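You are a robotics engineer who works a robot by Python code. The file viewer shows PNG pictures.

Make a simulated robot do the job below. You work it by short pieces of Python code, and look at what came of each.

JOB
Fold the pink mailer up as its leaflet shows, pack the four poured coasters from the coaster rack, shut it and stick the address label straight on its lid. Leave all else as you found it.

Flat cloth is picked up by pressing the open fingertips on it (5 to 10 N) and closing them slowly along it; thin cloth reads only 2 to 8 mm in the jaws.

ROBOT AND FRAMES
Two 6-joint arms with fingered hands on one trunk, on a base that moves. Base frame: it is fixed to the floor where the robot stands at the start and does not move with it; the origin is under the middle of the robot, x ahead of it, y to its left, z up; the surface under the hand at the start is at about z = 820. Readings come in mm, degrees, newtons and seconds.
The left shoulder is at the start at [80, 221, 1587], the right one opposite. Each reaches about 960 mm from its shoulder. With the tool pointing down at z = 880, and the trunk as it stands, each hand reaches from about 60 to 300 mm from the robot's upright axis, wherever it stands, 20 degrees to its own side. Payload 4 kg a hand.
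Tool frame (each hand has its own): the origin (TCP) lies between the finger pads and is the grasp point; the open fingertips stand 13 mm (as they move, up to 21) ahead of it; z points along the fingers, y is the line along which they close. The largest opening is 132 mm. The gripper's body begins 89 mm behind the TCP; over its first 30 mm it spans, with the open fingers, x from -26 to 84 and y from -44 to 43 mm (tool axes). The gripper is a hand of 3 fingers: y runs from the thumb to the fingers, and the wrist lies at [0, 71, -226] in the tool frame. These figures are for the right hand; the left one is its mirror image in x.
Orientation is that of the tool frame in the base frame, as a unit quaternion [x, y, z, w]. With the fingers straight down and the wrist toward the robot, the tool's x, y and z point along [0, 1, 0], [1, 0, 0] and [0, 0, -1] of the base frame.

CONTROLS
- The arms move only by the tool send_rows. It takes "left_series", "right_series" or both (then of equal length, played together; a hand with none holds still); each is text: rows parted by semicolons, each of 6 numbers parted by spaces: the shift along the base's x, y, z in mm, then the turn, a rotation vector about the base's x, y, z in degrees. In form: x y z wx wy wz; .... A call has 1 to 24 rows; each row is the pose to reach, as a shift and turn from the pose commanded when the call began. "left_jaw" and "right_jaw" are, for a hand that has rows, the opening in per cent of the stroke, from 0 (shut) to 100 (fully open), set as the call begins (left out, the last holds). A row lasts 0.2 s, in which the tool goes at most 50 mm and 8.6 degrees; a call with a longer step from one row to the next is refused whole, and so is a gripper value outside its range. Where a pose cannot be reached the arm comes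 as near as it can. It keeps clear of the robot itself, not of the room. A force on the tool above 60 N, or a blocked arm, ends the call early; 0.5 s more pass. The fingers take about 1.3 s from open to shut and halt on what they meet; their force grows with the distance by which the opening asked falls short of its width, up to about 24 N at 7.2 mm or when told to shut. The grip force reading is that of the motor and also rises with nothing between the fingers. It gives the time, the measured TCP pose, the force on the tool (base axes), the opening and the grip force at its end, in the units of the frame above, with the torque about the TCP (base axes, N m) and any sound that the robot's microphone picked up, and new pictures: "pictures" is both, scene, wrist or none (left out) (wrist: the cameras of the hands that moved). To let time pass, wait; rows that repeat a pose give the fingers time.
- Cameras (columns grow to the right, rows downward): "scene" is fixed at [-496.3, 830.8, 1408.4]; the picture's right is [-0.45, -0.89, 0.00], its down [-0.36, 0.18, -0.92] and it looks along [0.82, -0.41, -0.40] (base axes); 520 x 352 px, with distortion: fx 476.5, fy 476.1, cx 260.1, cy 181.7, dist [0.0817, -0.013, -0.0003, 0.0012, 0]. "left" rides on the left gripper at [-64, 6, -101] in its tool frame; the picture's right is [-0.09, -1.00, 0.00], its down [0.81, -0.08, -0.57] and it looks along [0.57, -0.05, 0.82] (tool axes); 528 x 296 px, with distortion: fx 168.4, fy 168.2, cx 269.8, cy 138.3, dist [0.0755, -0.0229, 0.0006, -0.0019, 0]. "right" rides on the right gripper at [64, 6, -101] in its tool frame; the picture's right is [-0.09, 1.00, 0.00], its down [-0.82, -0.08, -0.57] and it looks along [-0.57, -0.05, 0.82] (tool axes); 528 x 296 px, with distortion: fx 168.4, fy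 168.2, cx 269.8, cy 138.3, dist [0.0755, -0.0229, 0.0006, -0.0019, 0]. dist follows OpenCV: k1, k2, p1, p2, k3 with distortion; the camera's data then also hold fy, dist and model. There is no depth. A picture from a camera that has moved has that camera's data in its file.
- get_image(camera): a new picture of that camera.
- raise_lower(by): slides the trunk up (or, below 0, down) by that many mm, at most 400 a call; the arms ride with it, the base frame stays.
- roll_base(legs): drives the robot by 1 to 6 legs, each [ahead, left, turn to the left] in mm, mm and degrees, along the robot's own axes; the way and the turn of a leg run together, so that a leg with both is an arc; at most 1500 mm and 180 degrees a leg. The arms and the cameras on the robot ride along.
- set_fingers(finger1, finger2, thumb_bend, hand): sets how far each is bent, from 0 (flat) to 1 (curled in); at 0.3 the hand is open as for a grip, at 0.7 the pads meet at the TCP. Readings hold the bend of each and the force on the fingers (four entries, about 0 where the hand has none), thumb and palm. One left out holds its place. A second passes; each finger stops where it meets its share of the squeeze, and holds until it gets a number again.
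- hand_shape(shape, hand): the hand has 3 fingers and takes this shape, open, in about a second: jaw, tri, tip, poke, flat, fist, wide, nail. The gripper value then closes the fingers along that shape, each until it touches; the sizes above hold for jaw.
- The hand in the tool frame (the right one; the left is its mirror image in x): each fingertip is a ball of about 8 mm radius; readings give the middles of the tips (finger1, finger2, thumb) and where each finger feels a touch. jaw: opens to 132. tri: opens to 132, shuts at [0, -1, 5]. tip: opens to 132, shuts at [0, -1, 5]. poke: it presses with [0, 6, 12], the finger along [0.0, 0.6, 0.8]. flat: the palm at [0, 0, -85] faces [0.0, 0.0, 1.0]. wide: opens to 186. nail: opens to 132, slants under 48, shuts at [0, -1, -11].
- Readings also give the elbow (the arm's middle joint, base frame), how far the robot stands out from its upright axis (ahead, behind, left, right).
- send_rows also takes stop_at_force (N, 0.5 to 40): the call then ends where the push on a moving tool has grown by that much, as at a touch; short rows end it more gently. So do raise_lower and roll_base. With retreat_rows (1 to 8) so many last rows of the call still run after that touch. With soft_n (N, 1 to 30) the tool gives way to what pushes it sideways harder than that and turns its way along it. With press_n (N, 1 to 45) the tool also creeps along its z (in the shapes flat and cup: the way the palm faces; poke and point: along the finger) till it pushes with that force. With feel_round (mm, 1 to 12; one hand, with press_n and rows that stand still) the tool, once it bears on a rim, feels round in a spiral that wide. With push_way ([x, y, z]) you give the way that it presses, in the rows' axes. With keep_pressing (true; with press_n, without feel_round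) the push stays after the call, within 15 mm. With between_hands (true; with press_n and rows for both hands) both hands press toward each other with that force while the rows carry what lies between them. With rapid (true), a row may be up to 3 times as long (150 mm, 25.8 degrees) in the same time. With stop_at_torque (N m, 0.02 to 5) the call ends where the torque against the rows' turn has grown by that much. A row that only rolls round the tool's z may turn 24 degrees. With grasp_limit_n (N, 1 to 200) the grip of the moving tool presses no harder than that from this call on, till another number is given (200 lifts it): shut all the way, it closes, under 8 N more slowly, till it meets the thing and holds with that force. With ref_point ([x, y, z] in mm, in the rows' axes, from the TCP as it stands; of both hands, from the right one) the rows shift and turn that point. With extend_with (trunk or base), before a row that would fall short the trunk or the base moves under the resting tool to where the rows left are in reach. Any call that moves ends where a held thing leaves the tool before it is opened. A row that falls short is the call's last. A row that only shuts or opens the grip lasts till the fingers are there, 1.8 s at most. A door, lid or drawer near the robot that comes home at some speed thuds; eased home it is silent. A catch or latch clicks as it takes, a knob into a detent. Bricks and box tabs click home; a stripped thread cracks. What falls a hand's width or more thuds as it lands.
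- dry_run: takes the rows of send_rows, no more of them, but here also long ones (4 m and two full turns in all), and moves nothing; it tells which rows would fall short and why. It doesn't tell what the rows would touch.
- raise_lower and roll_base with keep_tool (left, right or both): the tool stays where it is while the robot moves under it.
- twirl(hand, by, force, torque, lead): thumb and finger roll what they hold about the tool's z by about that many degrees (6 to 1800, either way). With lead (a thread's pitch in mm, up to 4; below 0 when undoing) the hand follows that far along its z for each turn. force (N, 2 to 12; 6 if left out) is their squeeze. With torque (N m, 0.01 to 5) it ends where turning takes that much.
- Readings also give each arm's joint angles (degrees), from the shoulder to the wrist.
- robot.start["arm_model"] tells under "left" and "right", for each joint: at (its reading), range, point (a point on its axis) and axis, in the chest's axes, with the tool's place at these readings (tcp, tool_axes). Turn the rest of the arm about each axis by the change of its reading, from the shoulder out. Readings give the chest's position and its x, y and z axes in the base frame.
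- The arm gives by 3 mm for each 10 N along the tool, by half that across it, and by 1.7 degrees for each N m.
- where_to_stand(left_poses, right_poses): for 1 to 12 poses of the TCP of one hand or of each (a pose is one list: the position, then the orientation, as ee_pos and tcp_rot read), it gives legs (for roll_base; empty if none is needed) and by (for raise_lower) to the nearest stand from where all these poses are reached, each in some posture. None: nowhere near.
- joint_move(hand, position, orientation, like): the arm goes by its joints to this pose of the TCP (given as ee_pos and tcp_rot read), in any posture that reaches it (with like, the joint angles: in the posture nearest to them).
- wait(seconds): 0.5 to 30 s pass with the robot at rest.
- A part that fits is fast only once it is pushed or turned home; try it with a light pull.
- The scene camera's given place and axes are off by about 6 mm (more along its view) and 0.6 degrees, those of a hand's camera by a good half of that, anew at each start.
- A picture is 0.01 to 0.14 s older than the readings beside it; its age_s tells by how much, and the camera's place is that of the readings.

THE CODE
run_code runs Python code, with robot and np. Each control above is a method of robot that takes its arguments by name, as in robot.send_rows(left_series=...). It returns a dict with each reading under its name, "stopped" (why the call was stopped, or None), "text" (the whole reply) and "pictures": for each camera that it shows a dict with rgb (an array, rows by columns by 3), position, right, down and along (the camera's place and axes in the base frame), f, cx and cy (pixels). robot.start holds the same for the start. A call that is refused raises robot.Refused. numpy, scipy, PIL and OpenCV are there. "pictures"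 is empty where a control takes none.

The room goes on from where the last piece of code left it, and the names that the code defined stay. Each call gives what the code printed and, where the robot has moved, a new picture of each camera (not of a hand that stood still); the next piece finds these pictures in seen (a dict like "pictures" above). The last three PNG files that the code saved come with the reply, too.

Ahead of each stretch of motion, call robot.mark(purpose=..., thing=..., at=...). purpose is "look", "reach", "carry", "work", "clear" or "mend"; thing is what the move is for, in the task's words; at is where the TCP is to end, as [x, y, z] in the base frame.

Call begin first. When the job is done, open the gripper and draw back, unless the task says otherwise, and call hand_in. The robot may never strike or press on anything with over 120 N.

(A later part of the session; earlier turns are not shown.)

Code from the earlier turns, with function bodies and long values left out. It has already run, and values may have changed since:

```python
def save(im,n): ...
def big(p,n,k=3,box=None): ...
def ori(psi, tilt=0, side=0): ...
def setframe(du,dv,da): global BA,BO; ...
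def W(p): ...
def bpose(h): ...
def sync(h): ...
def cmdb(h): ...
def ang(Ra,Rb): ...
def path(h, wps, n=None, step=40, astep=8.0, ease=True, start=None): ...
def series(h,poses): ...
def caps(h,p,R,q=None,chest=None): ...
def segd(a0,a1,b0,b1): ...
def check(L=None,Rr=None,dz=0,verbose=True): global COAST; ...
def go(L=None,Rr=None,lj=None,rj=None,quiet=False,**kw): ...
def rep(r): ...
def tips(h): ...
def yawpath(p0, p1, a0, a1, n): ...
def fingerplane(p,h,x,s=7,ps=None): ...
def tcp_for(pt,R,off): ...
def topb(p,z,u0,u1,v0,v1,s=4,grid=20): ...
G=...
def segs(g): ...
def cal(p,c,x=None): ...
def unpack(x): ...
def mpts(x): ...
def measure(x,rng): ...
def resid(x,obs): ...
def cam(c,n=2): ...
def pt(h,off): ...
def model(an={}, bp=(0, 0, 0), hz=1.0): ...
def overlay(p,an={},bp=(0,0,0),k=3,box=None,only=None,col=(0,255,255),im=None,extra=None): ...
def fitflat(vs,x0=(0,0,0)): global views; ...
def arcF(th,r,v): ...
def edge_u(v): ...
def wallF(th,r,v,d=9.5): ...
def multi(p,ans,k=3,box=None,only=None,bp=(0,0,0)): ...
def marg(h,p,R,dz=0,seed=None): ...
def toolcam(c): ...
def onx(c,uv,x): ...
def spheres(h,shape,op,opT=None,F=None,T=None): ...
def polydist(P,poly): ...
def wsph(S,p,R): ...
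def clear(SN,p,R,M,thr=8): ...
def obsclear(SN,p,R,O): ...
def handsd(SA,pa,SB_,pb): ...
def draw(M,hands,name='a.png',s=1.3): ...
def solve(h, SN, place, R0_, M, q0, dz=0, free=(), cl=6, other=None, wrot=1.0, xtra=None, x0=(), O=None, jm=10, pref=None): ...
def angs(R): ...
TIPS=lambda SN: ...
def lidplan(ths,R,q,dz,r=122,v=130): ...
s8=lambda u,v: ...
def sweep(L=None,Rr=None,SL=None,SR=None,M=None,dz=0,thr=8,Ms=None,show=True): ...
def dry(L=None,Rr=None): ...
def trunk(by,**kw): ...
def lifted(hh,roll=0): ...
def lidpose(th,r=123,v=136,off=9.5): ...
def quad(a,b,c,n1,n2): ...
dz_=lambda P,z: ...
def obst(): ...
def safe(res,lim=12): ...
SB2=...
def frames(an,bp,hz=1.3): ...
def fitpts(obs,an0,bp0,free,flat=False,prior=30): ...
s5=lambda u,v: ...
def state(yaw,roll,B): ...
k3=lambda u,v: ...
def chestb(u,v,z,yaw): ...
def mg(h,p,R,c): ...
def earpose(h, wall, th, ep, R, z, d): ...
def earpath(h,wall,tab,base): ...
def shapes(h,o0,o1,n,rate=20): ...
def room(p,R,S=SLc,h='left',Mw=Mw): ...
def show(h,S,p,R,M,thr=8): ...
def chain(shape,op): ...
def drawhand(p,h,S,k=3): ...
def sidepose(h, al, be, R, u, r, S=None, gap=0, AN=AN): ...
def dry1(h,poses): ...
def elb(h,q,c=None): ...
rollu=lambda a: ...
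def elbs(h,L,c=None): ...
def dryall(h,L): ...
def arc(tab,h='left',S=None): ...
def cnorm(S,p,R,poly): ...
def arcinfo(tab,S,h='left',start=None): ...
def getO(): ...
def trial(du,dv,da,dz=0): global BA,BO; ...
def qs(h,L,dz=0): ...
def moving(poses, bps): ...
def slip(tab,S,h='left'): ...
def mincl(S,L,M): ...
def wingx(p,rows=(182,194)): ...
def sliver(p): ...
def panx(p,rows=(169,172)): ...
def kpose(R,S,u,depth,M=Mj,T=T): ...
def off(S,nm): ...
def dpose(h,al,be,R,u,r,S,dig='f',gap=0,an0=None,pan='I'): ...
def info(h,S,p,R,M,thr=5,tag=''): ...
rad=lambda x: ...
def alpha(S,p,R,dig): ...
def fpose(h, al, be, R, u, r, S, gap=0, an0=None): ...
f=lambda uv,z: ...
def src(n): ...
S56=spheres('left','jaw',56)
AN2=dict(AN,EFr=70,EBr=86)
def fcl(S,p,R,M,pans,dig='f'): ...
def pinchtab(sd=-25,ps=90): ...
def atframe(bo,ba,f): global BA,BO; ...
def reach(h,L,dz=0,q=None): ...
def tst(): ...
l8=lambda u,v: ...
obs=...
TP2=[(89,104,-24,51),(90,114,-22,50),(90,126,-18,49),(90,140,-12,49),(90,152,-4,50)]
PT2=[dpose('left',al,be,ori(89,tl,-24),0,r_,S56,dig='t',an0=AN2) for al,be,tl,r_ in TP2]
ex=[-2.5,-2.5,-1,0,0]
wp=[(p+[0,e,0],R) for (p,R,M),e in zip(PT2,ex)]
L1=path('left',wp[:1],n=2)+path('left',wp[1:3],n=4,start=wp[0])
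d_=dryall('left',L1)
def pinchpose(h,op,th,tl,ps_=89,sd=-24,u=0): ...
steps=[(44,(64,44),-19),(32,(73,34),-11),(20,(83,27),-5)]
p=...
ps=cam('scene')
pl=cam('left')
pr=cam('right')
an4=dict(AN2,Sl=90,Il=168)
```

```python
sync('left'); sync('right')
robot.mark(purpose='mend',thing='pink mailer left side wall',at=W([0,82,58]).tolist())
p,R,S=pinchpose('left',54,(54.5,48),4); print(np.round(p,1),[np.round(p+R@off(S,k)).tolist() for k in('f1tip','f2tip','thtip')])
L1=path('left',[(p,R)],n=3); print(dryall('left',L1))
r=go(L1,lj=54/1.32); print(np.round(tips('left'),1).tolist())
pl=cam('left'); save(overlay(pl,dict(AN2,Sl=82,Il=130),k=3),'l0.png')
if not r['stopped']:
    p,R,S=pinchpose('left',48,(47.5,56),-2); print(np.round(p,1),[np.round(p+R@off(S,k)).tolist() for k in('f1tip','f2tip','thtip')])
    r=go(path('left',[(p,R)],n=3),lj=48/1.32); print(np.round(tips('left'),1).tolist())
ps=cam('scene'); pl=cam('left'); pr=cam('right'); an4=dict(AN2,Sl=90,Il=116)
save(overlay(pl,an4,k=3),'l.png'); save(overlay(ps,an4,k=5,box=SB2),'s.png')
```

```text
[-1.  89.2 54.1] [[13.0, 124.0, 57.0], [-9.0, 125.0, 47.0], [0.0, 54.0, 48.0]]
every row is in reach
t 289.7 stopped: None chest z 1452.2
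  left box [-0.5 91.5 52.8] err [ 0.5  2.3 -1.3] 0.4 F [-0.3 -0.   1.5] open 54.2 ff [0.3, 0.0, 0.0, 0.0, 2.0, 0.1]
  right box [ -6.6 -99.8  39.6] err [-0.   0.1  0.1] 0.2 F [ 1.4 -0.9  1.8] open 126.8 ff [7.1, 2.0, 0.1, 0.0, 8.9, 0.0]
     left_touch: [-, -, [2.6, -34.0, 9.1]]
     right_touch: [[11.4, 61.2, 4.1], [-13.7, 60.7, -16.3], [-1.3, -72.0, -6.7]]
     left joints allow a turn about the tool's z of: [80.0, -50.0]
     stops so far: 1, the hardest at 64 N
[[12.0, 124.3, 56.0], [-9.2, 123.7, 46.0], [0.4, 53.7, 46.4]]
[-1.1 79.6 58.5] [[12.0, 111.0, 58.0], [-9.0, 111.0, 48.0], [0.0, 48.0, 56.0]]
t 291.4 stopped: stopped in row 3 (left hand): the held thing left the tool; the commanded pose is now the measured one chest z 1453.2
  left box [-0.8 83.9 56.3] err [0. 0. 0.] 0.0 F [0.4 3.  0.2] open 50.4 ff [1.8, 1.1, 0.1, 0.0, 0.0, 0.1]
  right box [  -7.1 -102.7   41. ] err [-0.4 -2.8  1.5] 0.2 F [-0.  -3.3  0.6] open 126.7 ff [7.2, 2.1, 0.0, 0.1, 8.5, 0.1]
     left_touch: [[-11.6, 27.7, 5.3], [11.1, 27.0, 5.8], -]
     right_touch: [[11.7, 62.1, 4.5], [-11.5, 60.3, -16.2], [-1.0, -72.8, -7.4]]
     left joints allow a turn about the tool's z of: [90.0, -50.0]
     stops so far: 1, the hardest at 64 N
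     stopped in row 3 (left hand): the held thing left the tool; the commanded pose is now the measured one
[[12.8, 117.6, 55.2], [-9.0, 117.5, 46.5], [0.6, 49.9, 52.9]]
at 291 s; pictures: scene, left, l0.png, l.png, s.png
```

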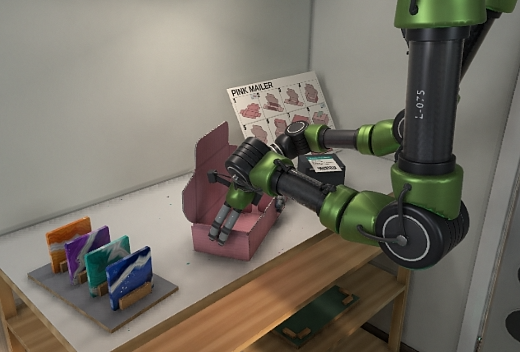

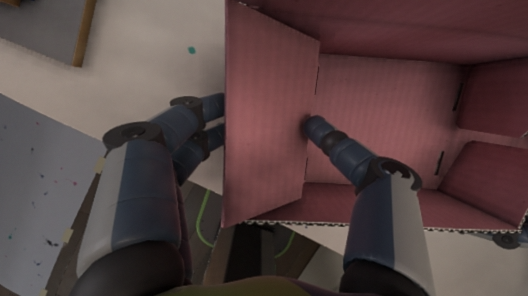

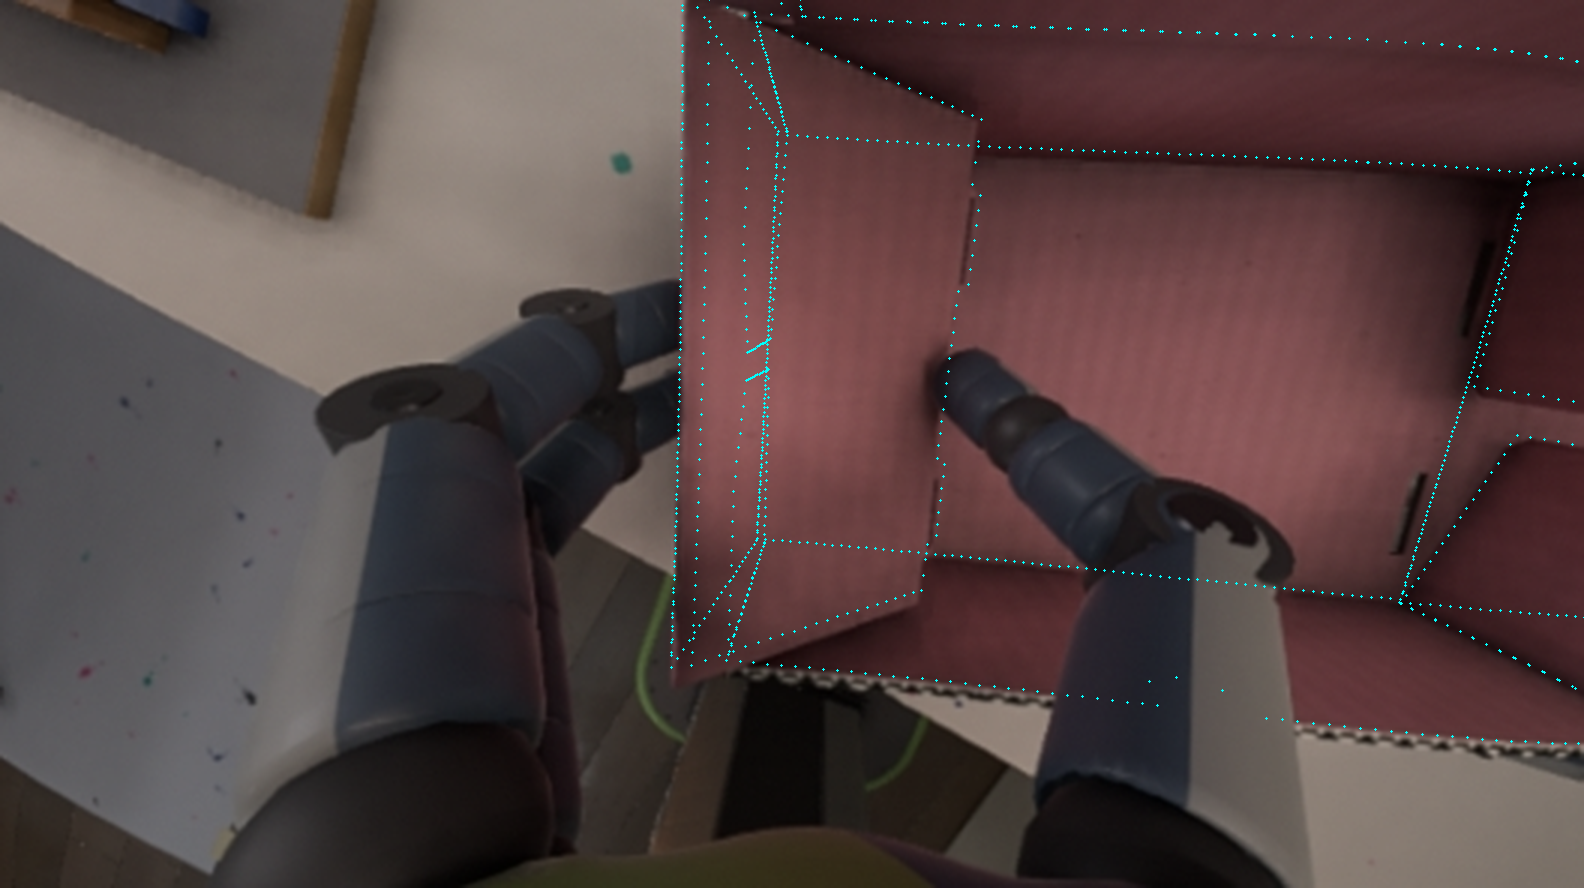

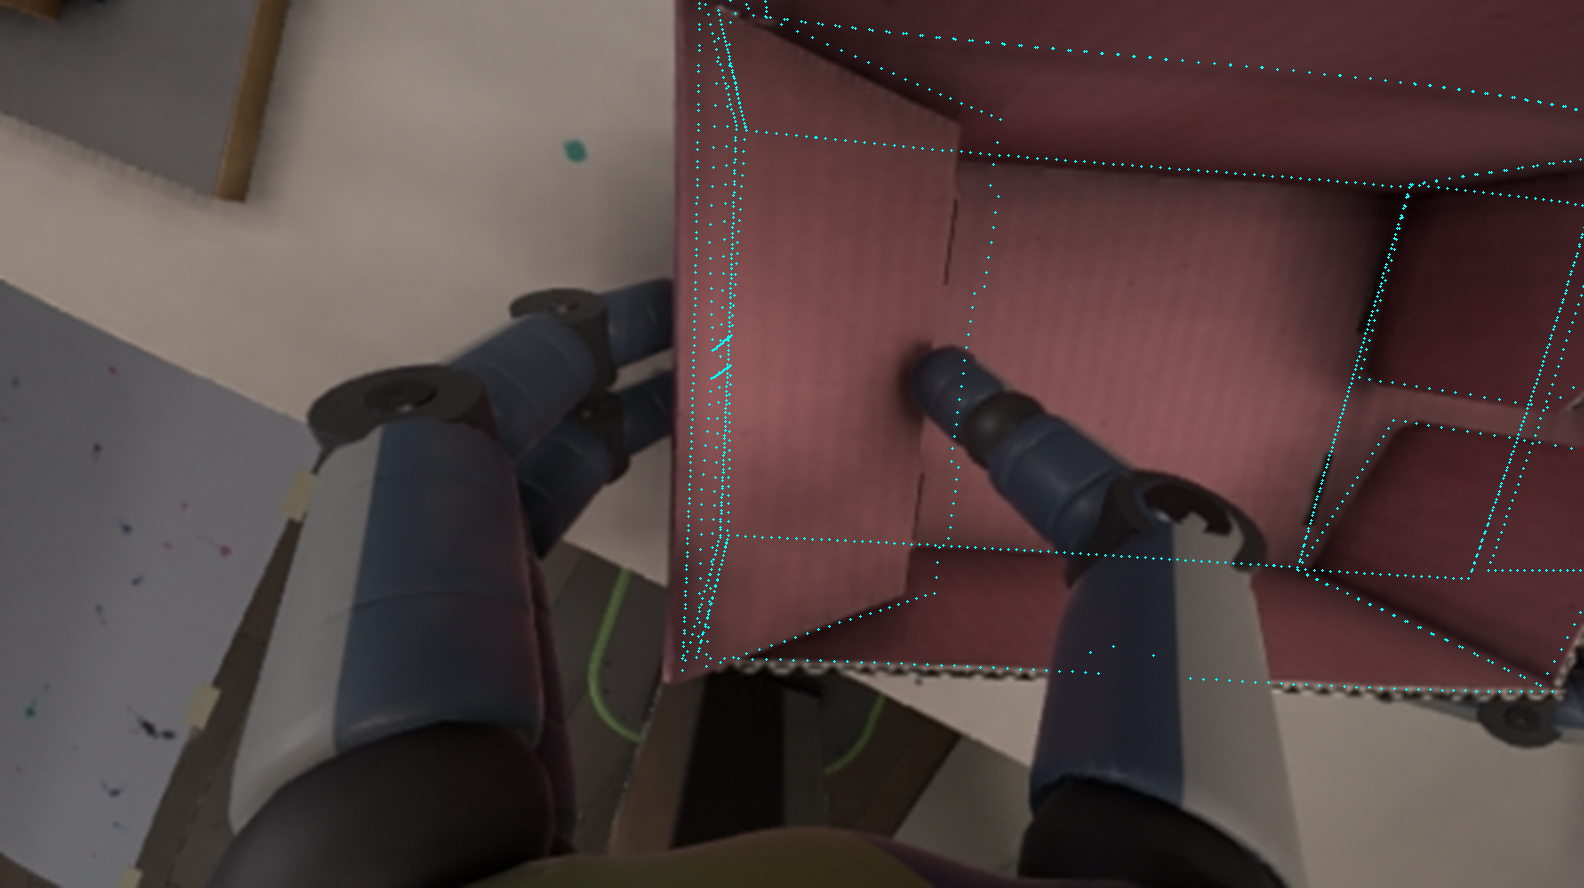

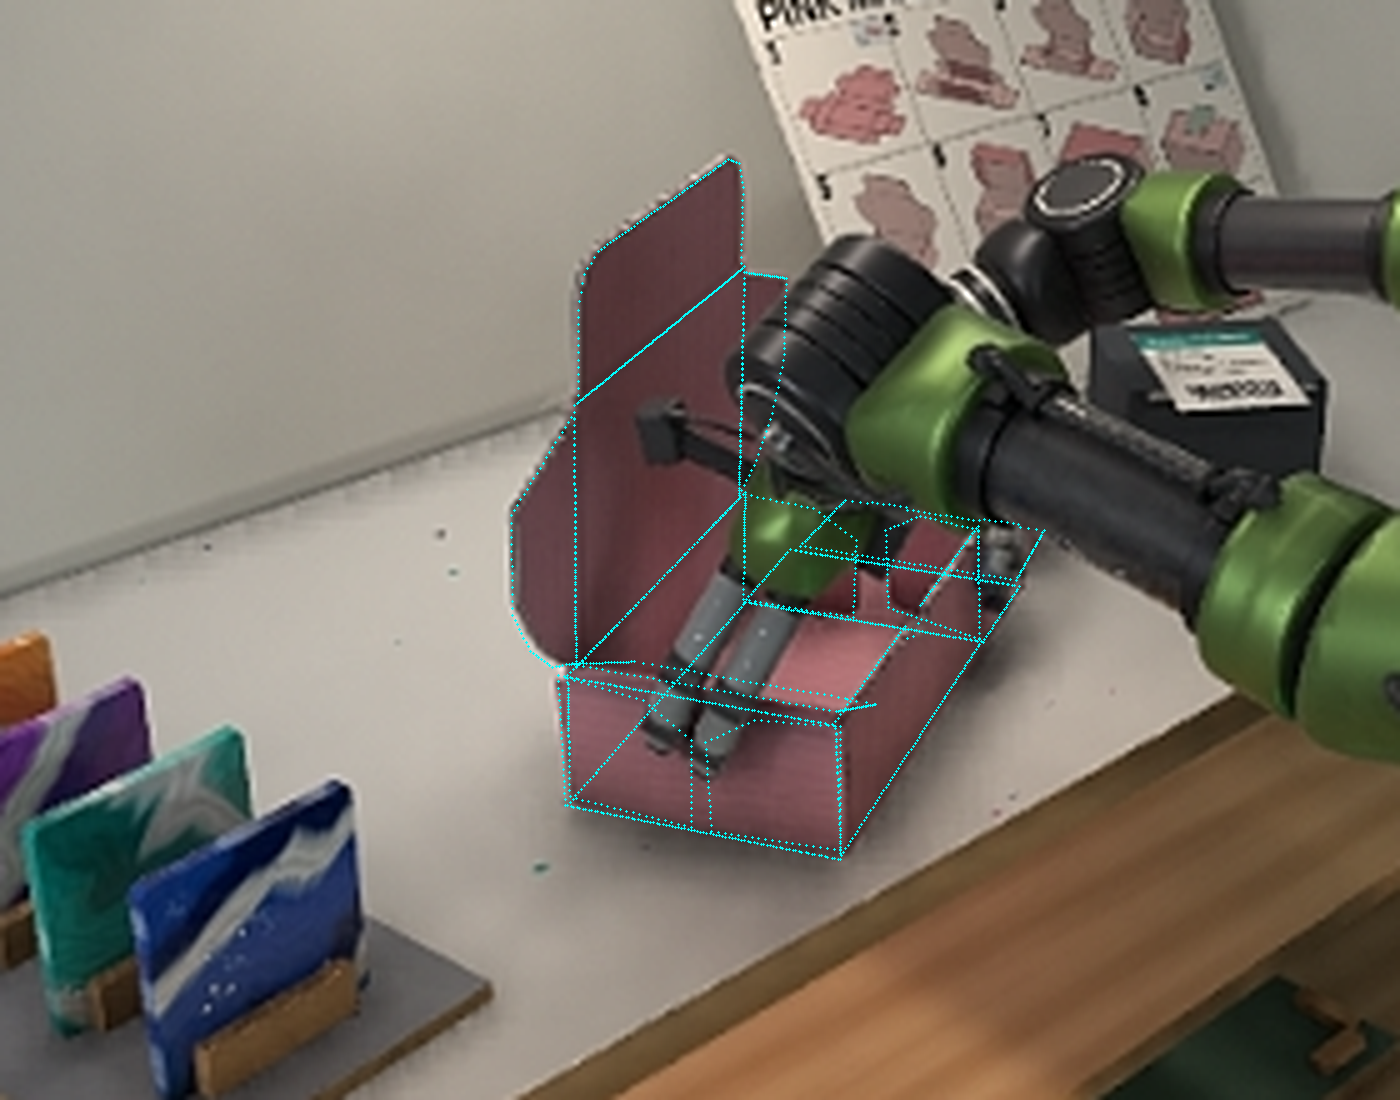

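```python
sync('left')
robot.mark(purpose='work',thing='pink mailer left inner wall',at=W([0,86,44]).tolist())
for op,th,tl in[(45,(50.5,44),8),(40,(59,33),16)]:
    p,R,S=pinchpose('left',op,th,tl); print(op,np.round(p,1),[np.round(p+R@off(S,k)).tolist() for k in('f1tip','f2tip','thtip')])
    r=go(path('left',[(p,R)],n=3),lj=op/1.32); print(np.round(tips('left'),1).tolist())
    if r['stopped'] or r['left_finger forces'][4]>5: break
ps=cam('scene'); pl=cam('left'); pr=cam('right'); an4=dict(AN2,Sl=90,Il=140)
save(overlay(pl,an4,k=3),'l.png'); save(overlay(ps,an4,k=5,box=SB2),'s.png')
```

```text
45 [-1.1 80.2 51.9] [[12.0, 110.0, 56.0], [-9.0, 112.0, 47.0], [0.0, 50.0, 44.0]]
t 292.7 stopped: None chest z 1453.3
  left box [-2.5 80.1 51.9] err [-1.4 -0.1  0. ] 0.5 F [-0.4  8.3  3.1] open 48.9 ff [5.5, 2.6, 0.1, 0.1, 4.7, 0.0]
  right box [  -6.6 -103.3   39.2] err [-0.  -3.3 -0.3] 0.3 F [ 0.1 -6.2 -1.6] open 126.7 ff [7.2, 2.4, 0.0, 0.0, 9.5, 0.1]
     left_touch: [[-12.2, 29.7, 4.4], [11.0, 27.1, 3.9], [3.2, -28.9, 9.0]]
     right_touch: [[11.2, 62.4, 4.2], [-11.4, 61.8, -15.3], [-0.9, -71.5, -7.1]]
     left joints allow a turn about the tool's z of: [80.0, -40.0]
     stops so far: 1, the hardest at 64 N
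[[11.9, 114.7, 57.1], [-10.9, 115.0, 46.1], [-1.5, 47.4, 43.5]]
40 [-1.2 84.9 44.2] [[12.0, 112.0, 52.0], [-10.0, 115.0, 43.0], [0.0, 59.0, 33.0]]
t 293.8 stopped: None chest z 1452.2
  left box [-0.6 79.7 49.6] err [ 0.6 -5.3  5.4] 2.1 F [-2.6  1.7 16.3] open 49.8 ff [8.6, 2.2, 0.0, 0.1, 21.6, 0.0]
  right box [  -6.8 -103.6   39.2] err [-0.1 -3.6 -0.3] 0.3 F [ 1.9 -3.9 -1.6] open 126.7 ff [6.6, 2.0, 0.0, 0.0, 10.2, 0.0]
     left_touch: [[-12.2, 29.5, 4.5], [11.0, 26.4, 3.5], [2.0, -28.9, 7.7]]
     right_touch: [[10.7, 61.3, 3.4], [-11.7, 61.6, -16.1], [-0.9, -71.4, -6.3]]
     left joints allow a turn about the tool's z of: [70.0, -40.0]
     stops so far: 1, the hardest at 64 N
[[13.8, 111.8, 56.9], [-8.7, 112.5, 48.3], [0.3, 47.8, 38.8]]
at 294 s; pictures: scene, left, l.png, s.png
```

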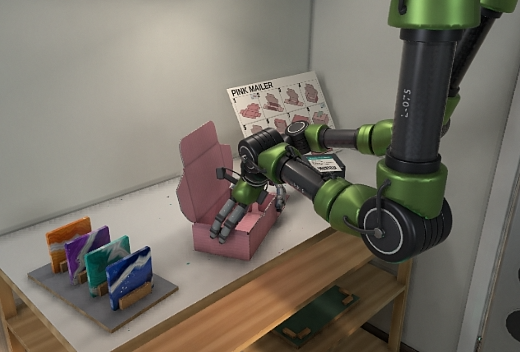

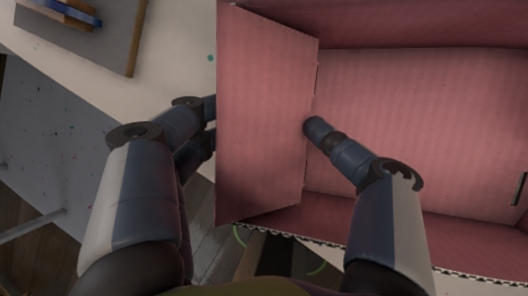

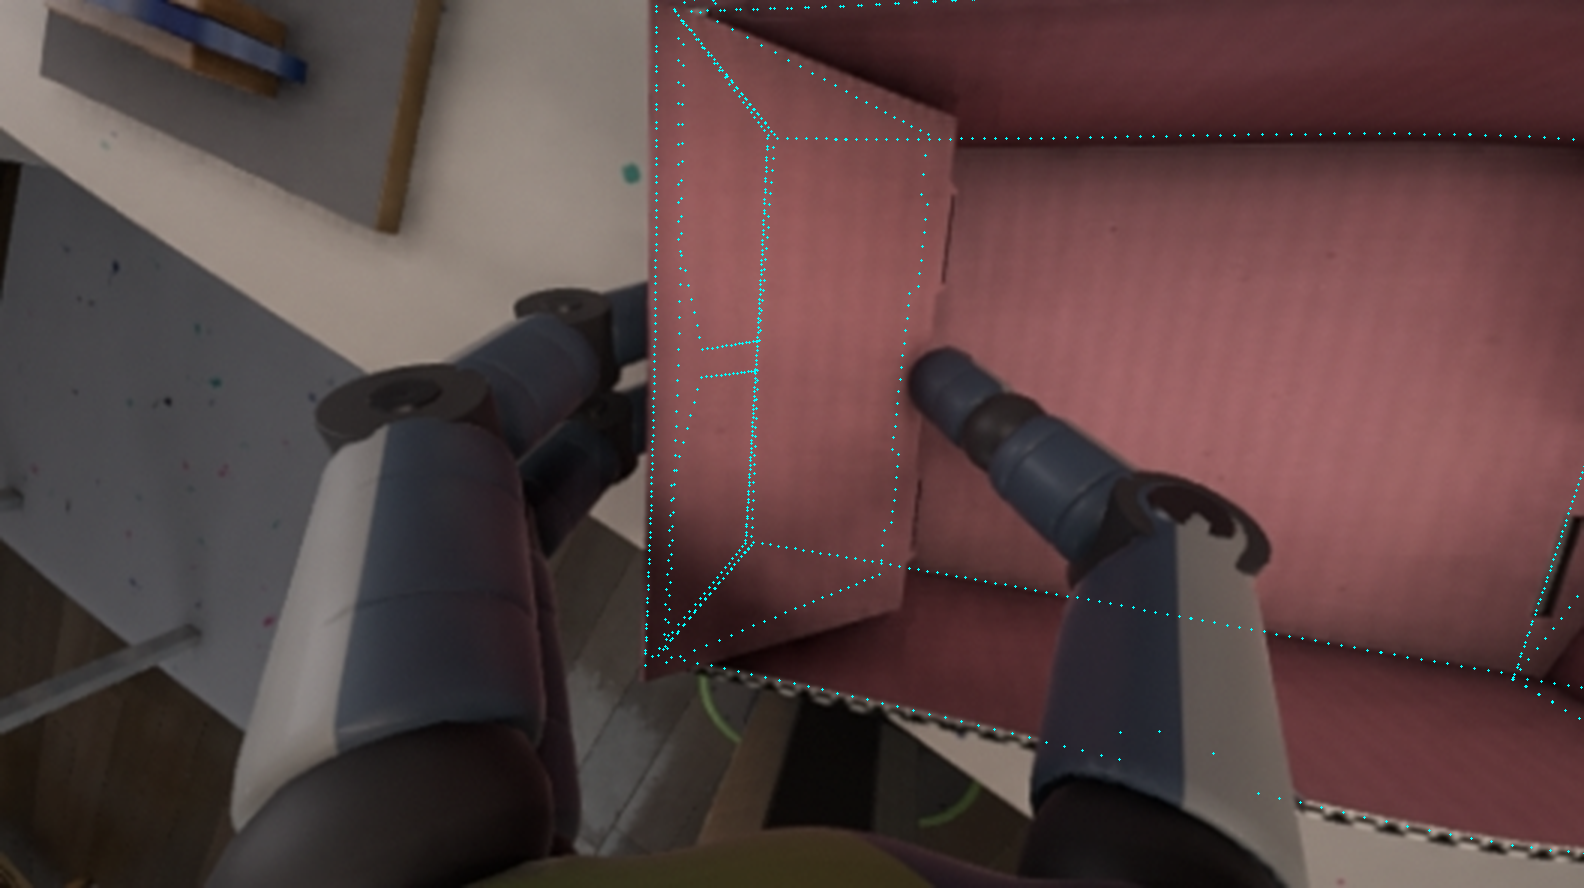

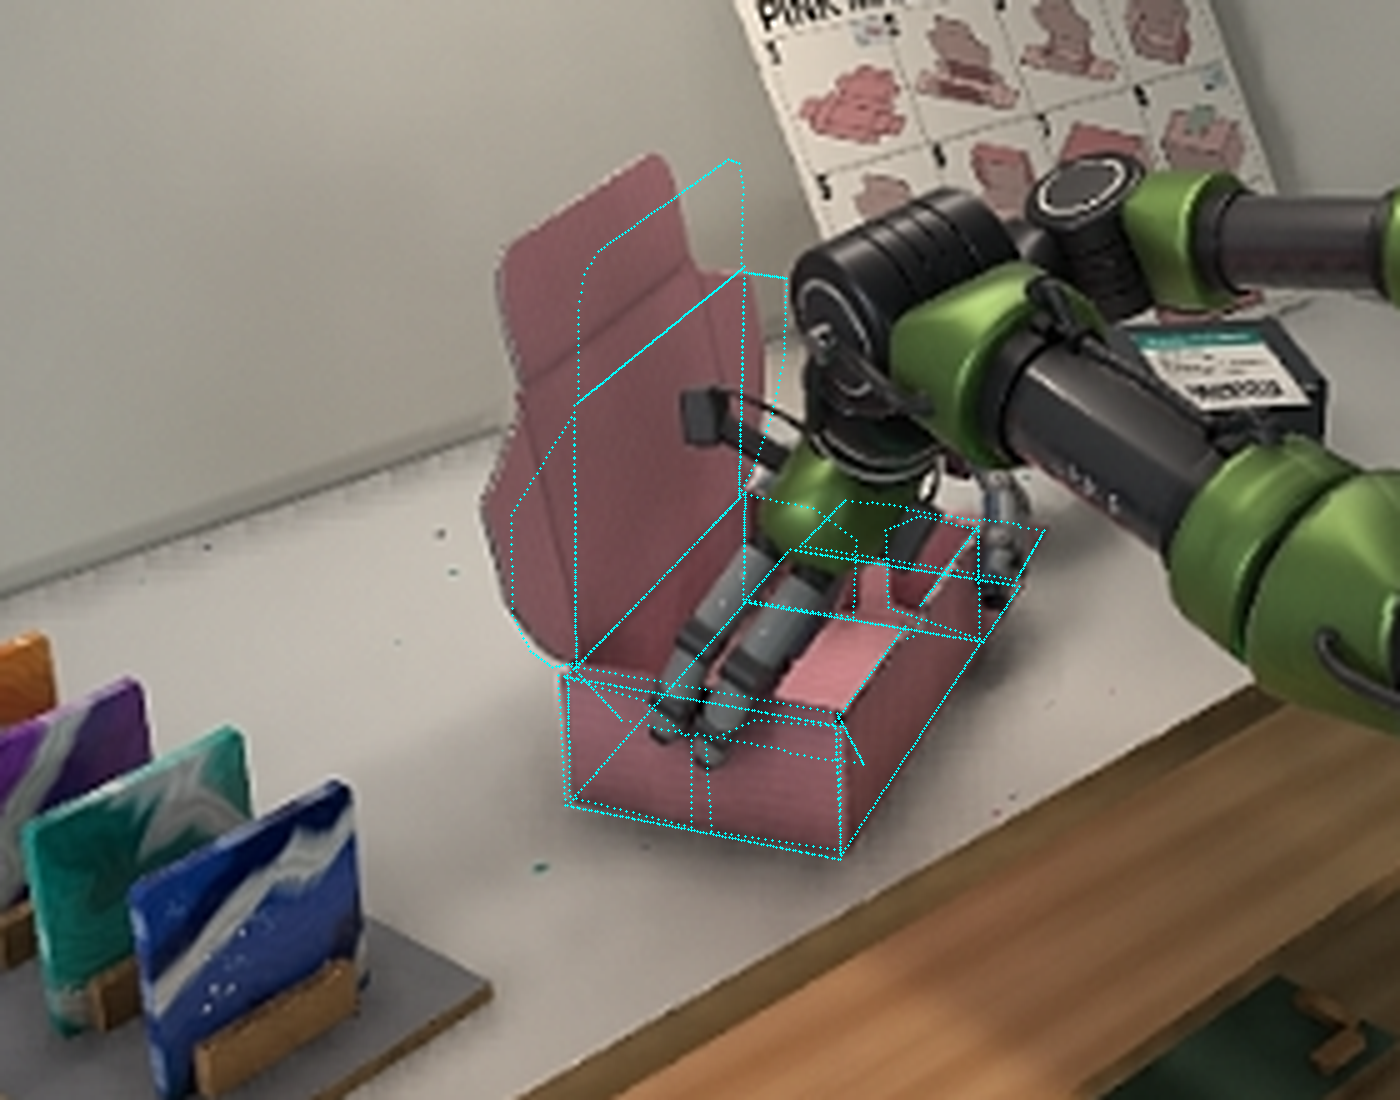

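```python
big(ps,'s.png',k=20,box=(180,205,260,255)); big(pr,'r.png',k=8,box=(150,100,350,230)); big(pl,'l.png',k=7,box=(190,0,390,240))
obs=[(pl,k3(645,680),'Sl',-67.5,G['s1']),(pl,k3(900,607),'Il',-61,G['so']),(pl,k3(957,118),'Il',61,G['so']),(ps,s5(560,675),'Sl',67.5,G['s1']),(ps,s5(840,722),'Sl',-67.5,G['s1']),
     (ps,s5(841,855),'base',-67.5,108.2),(ps,s5(568,803),'base',67.5,108.2),(ps,s5(520,385),'L',263.2,96.6),(ps,s5(697,268),'L',263.2,-96.6),(pl,k3(1518,683),'base',-65.3,-104)]
an3,bp3=fitpts(obs,dict(an4),(0,0,0),['Sl','Il','L'],flat=True)
```

```text
bp [-2.5 -5.   0. ] {'F': 92, 'B': 92, 'EFl': 88, 'EBl': 88, 'EFr': 70, 'EBr': 86, 'L': -13.0, 'Sl': 85.2, 'Il': 134.2} err [2.  1.5 4.4 0.6 1.5 1.7 1.5 2.4 1.5 1.3]
at 294 s; pictures: s.png, r.png, l.png
```

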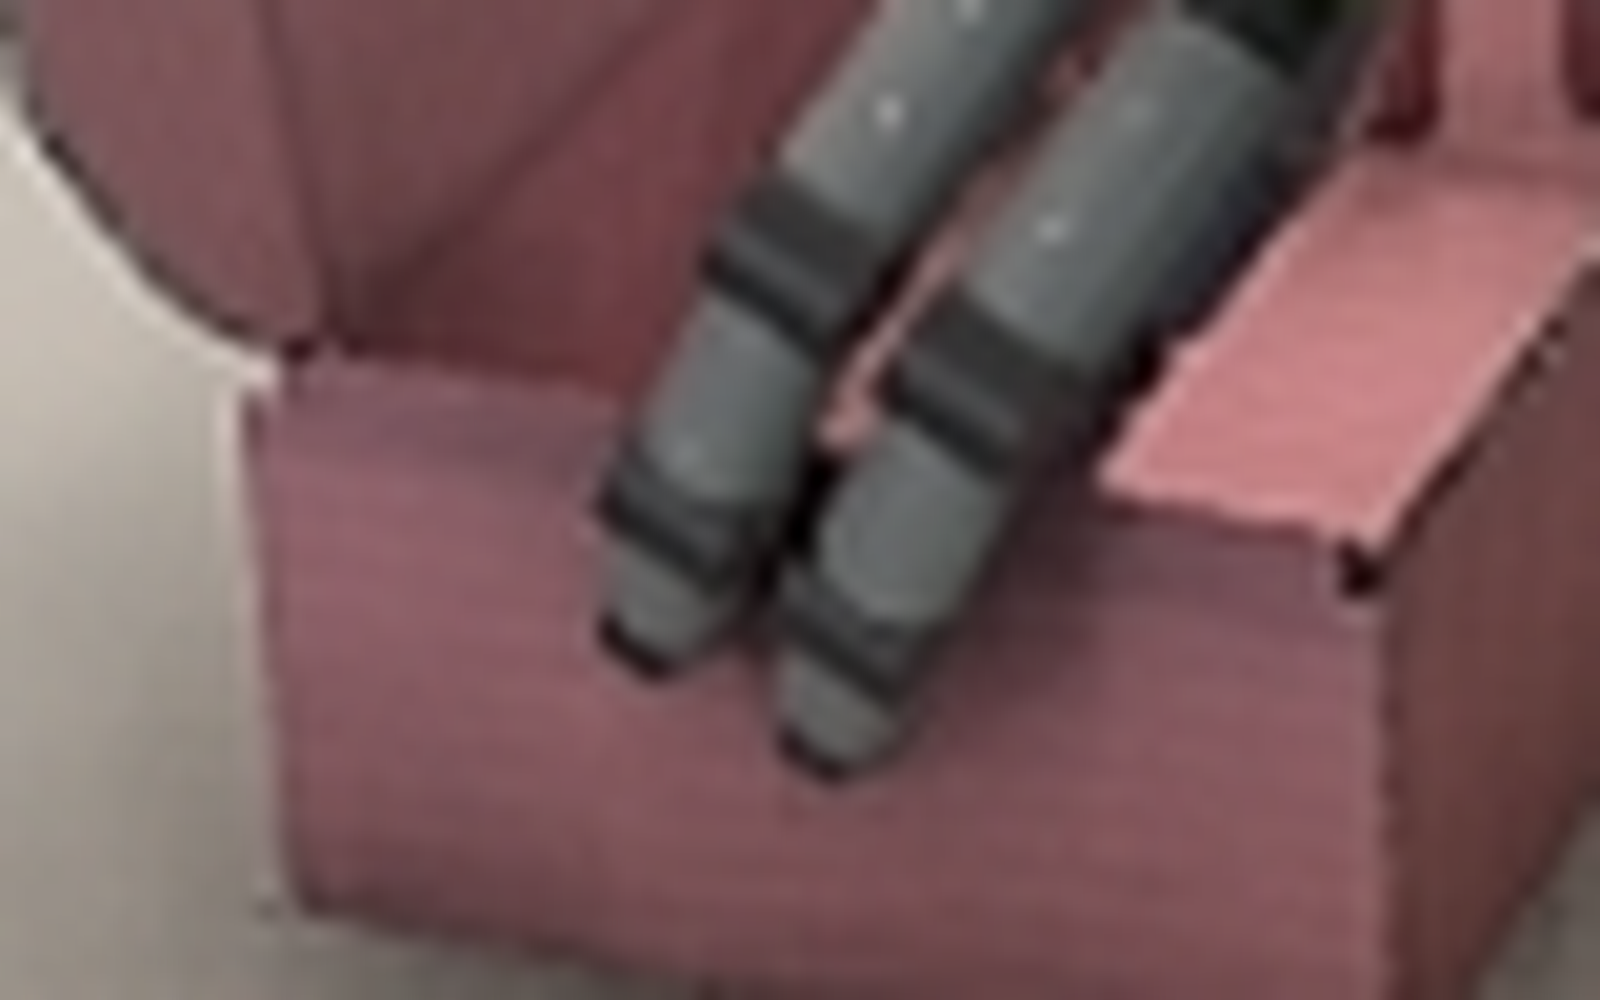

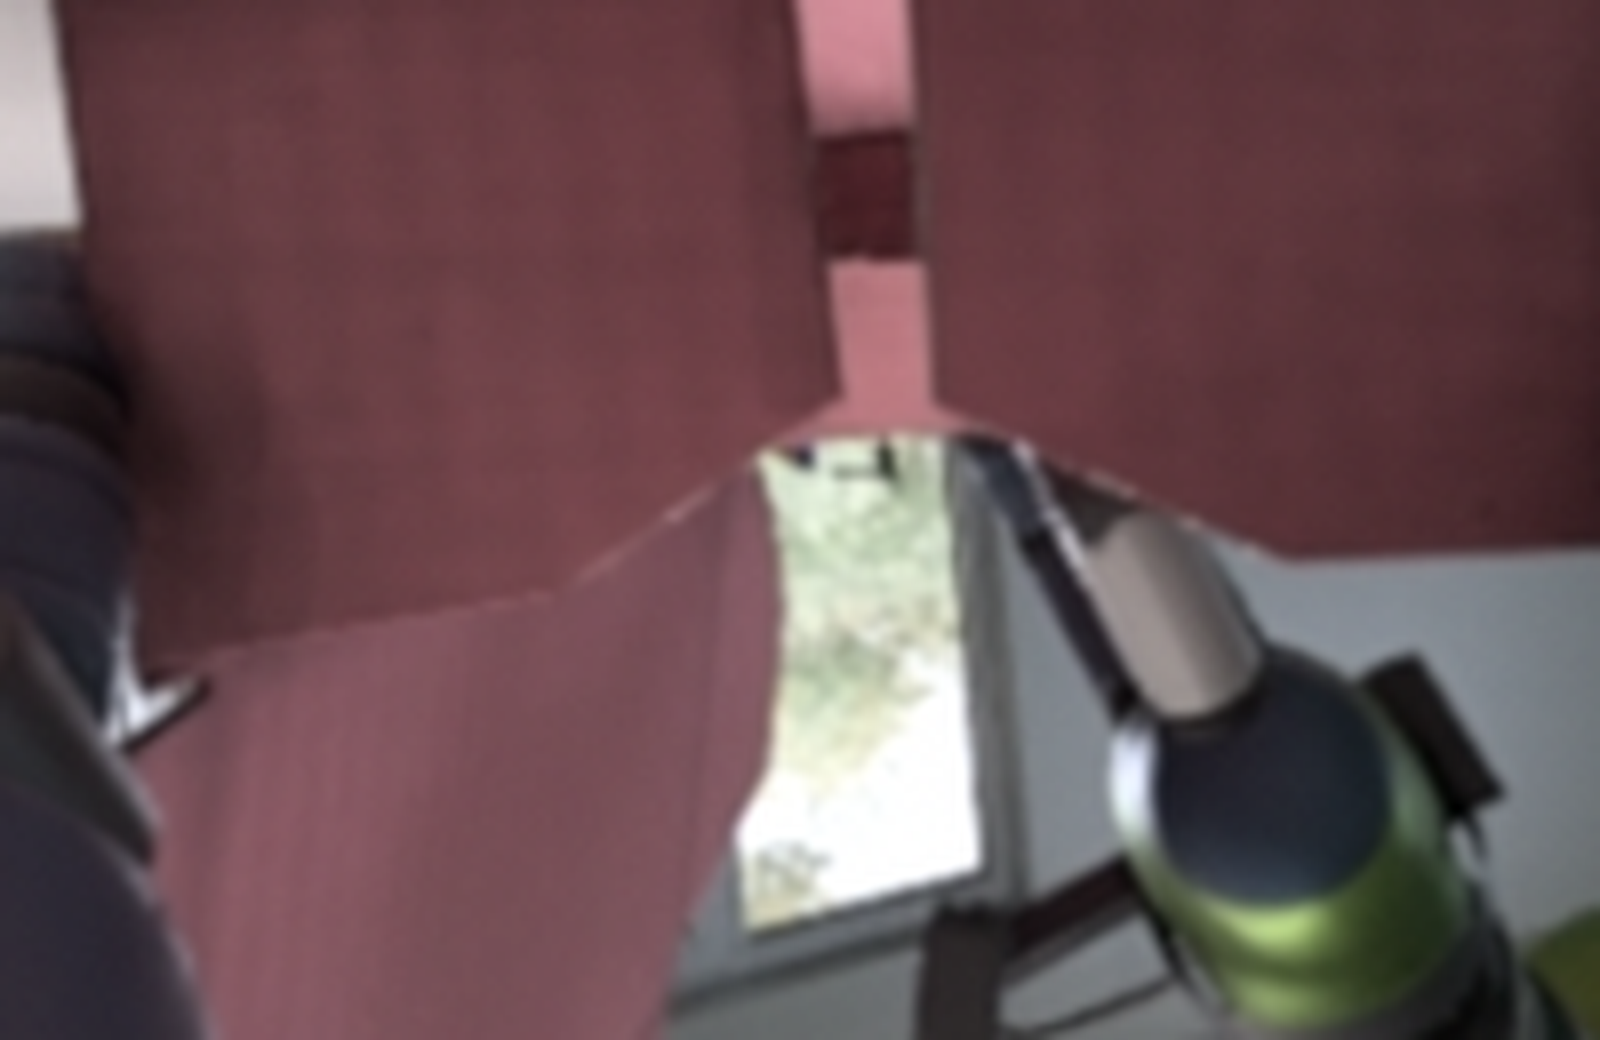

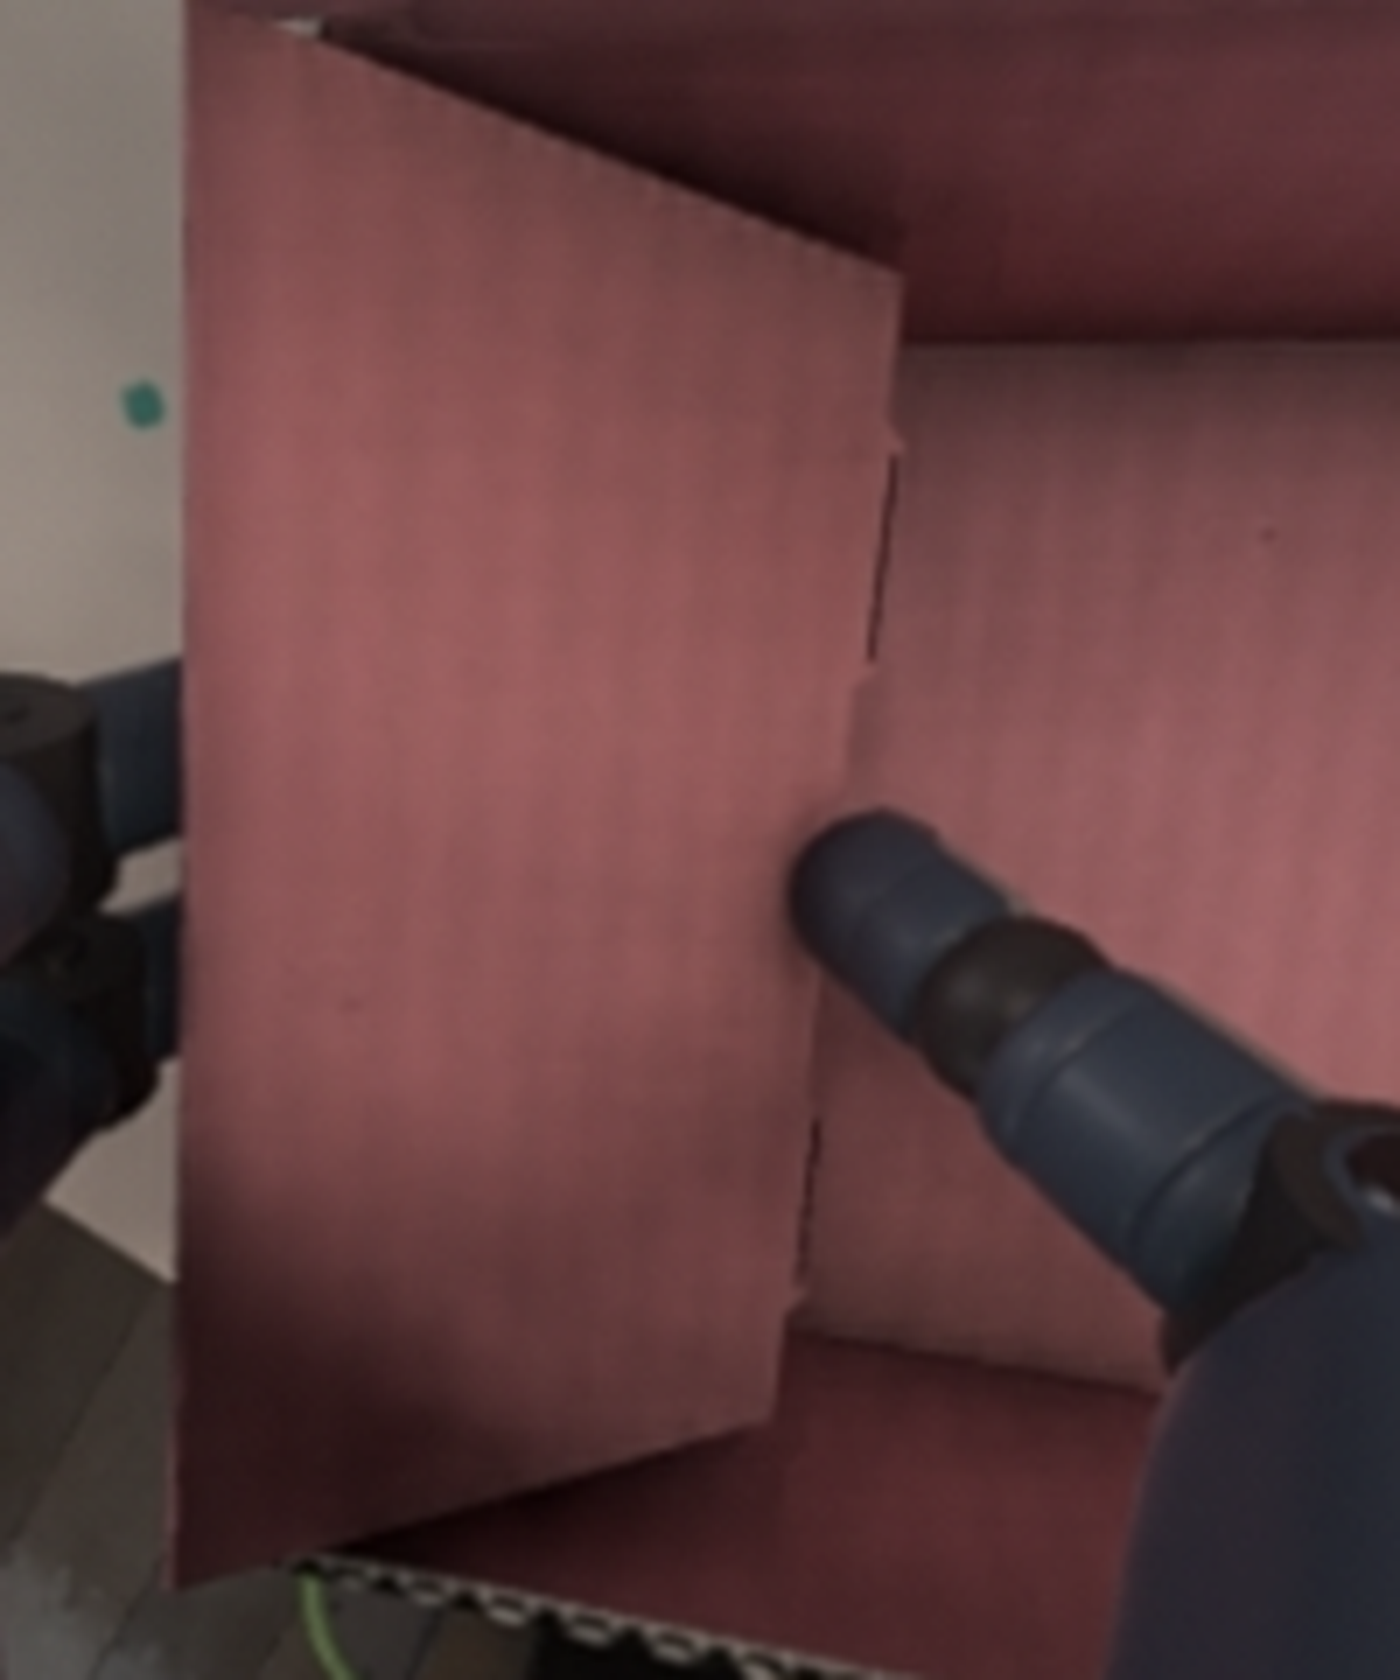

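```python
robot.mark(purpose='mend',thing='pink mailer left inner wall',at=W([0,82,53]).tolist())
p,R,S=pinchpose('left',48,(50.5,46.5),6); print(np.round(p,1),[np.round(p+R@off(S,k)).tolist() for k in('f1tip','f2tip','thtip')])
r=go(path('left',[(p,R)],n=3),lj=48/1.32); print(np.round(tips('left'),1).tolist(),r['right_bend'])
if r['stopped']: sync('right')
r=go(Rr=[cmdb('right')]*2,rj=72); print(np.round(tips('right'),1).tolist(),r['right_bend'])
if r['stopped']: sync('left')
ps=cam('scene'); pl=cam('left'); pr=cam('right'); an4=dict(AN2,Sl=90,Il=130)
save(overlay(pl,an4,k=3),'l.png'); save(overlay(pr,an4,k=3),'r.png'); save(overlay(ps,an4,k=5,box=SB2),'s.png')
```

```text
[-1.1 82.  53.5] [[12.0, 114.0, 57.0], [-9.0, 115.0, 47.0], [0.0, 50.0, 46.0]]
t 295.1 stopped: None chest z 1451.3
  left box [-1.5 82.7 53. ] err [-0.4  0.8 -0.5] 0.2 F [0.8 7.4 0.5] open 47.3 ff [8.2, 1.3, 0.1, 0.0, 2.7, 0.0]
  right box [  -5.8 -104.7   39.9] err [ 0.9 -4.7  0.4] 0.2 F [-0.7 -6.5 -0.6] open 126.6 ff [6.8, 2.7, 0.0, 0.0, 8.9, 0.0]
     left_touch: [[-12.3, 25.6, 4.4], [11.3, 24.7, 3.8], [3.1, -30.8, 11.0]]
     right_touch: [[11.1, 61.7, 4.5], [-12.1, 60.7, -16.5], [0.3, -73.1, -7.2]]
     left joints allow a turn about the tool's z of: [80.0, -40.0]
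     stops so far: 1, the hardest at 64 N
[[11.7, 114.2, 56.9], [-10.3, 114.1, 46.6], [0.4, 48.5, 45.0]] [0.34, 0.33, 0.25]
t 296.6 stopped: None chest z 1451.4
  left box [-3.3 81.6 53.2] err [-2.2 -0.4 -0.3] 0.4 F [-0.1  1.9  1. ] open 47.5 ff [6.0, 0.0, 0.1, 0.1, 3.6, 0.0]
  right box [  -7.5 -103.7   39.5] err [-0.9 -3.8  0. ] 0.1 F [-0.1 -1.7  1. ] open 135.2 ff [2.5, 3.3, 0.0, 0.1, 5.0, 0.1]
     left_mean force: [-2.36, 3.47, 0.68]
     left_touch: [[-11.6, 25.7, 3.3], -, [2.7, -30.7, 10.0]]
     right_mean force: [2.59, -3.53, -0.43]
     right_touch: [[10.8, 61.0, 5.0], [-14.4, 61.4, -24.7], [-1.3, -71.7, -11.8]]
     right joints allow a turn about the tool's z of: [10.0, -80.0]
     stops so far: 1, the hardest at 64 N
[[-76.2, -105.1, 28.4], [-80.5, -91.7, 47.6], [76.9, -105.7, 37.9]] [0.34, 0.31, 0.3]
at 297 s; pictures: scene, right, left, l.png, r.png, s.png
```

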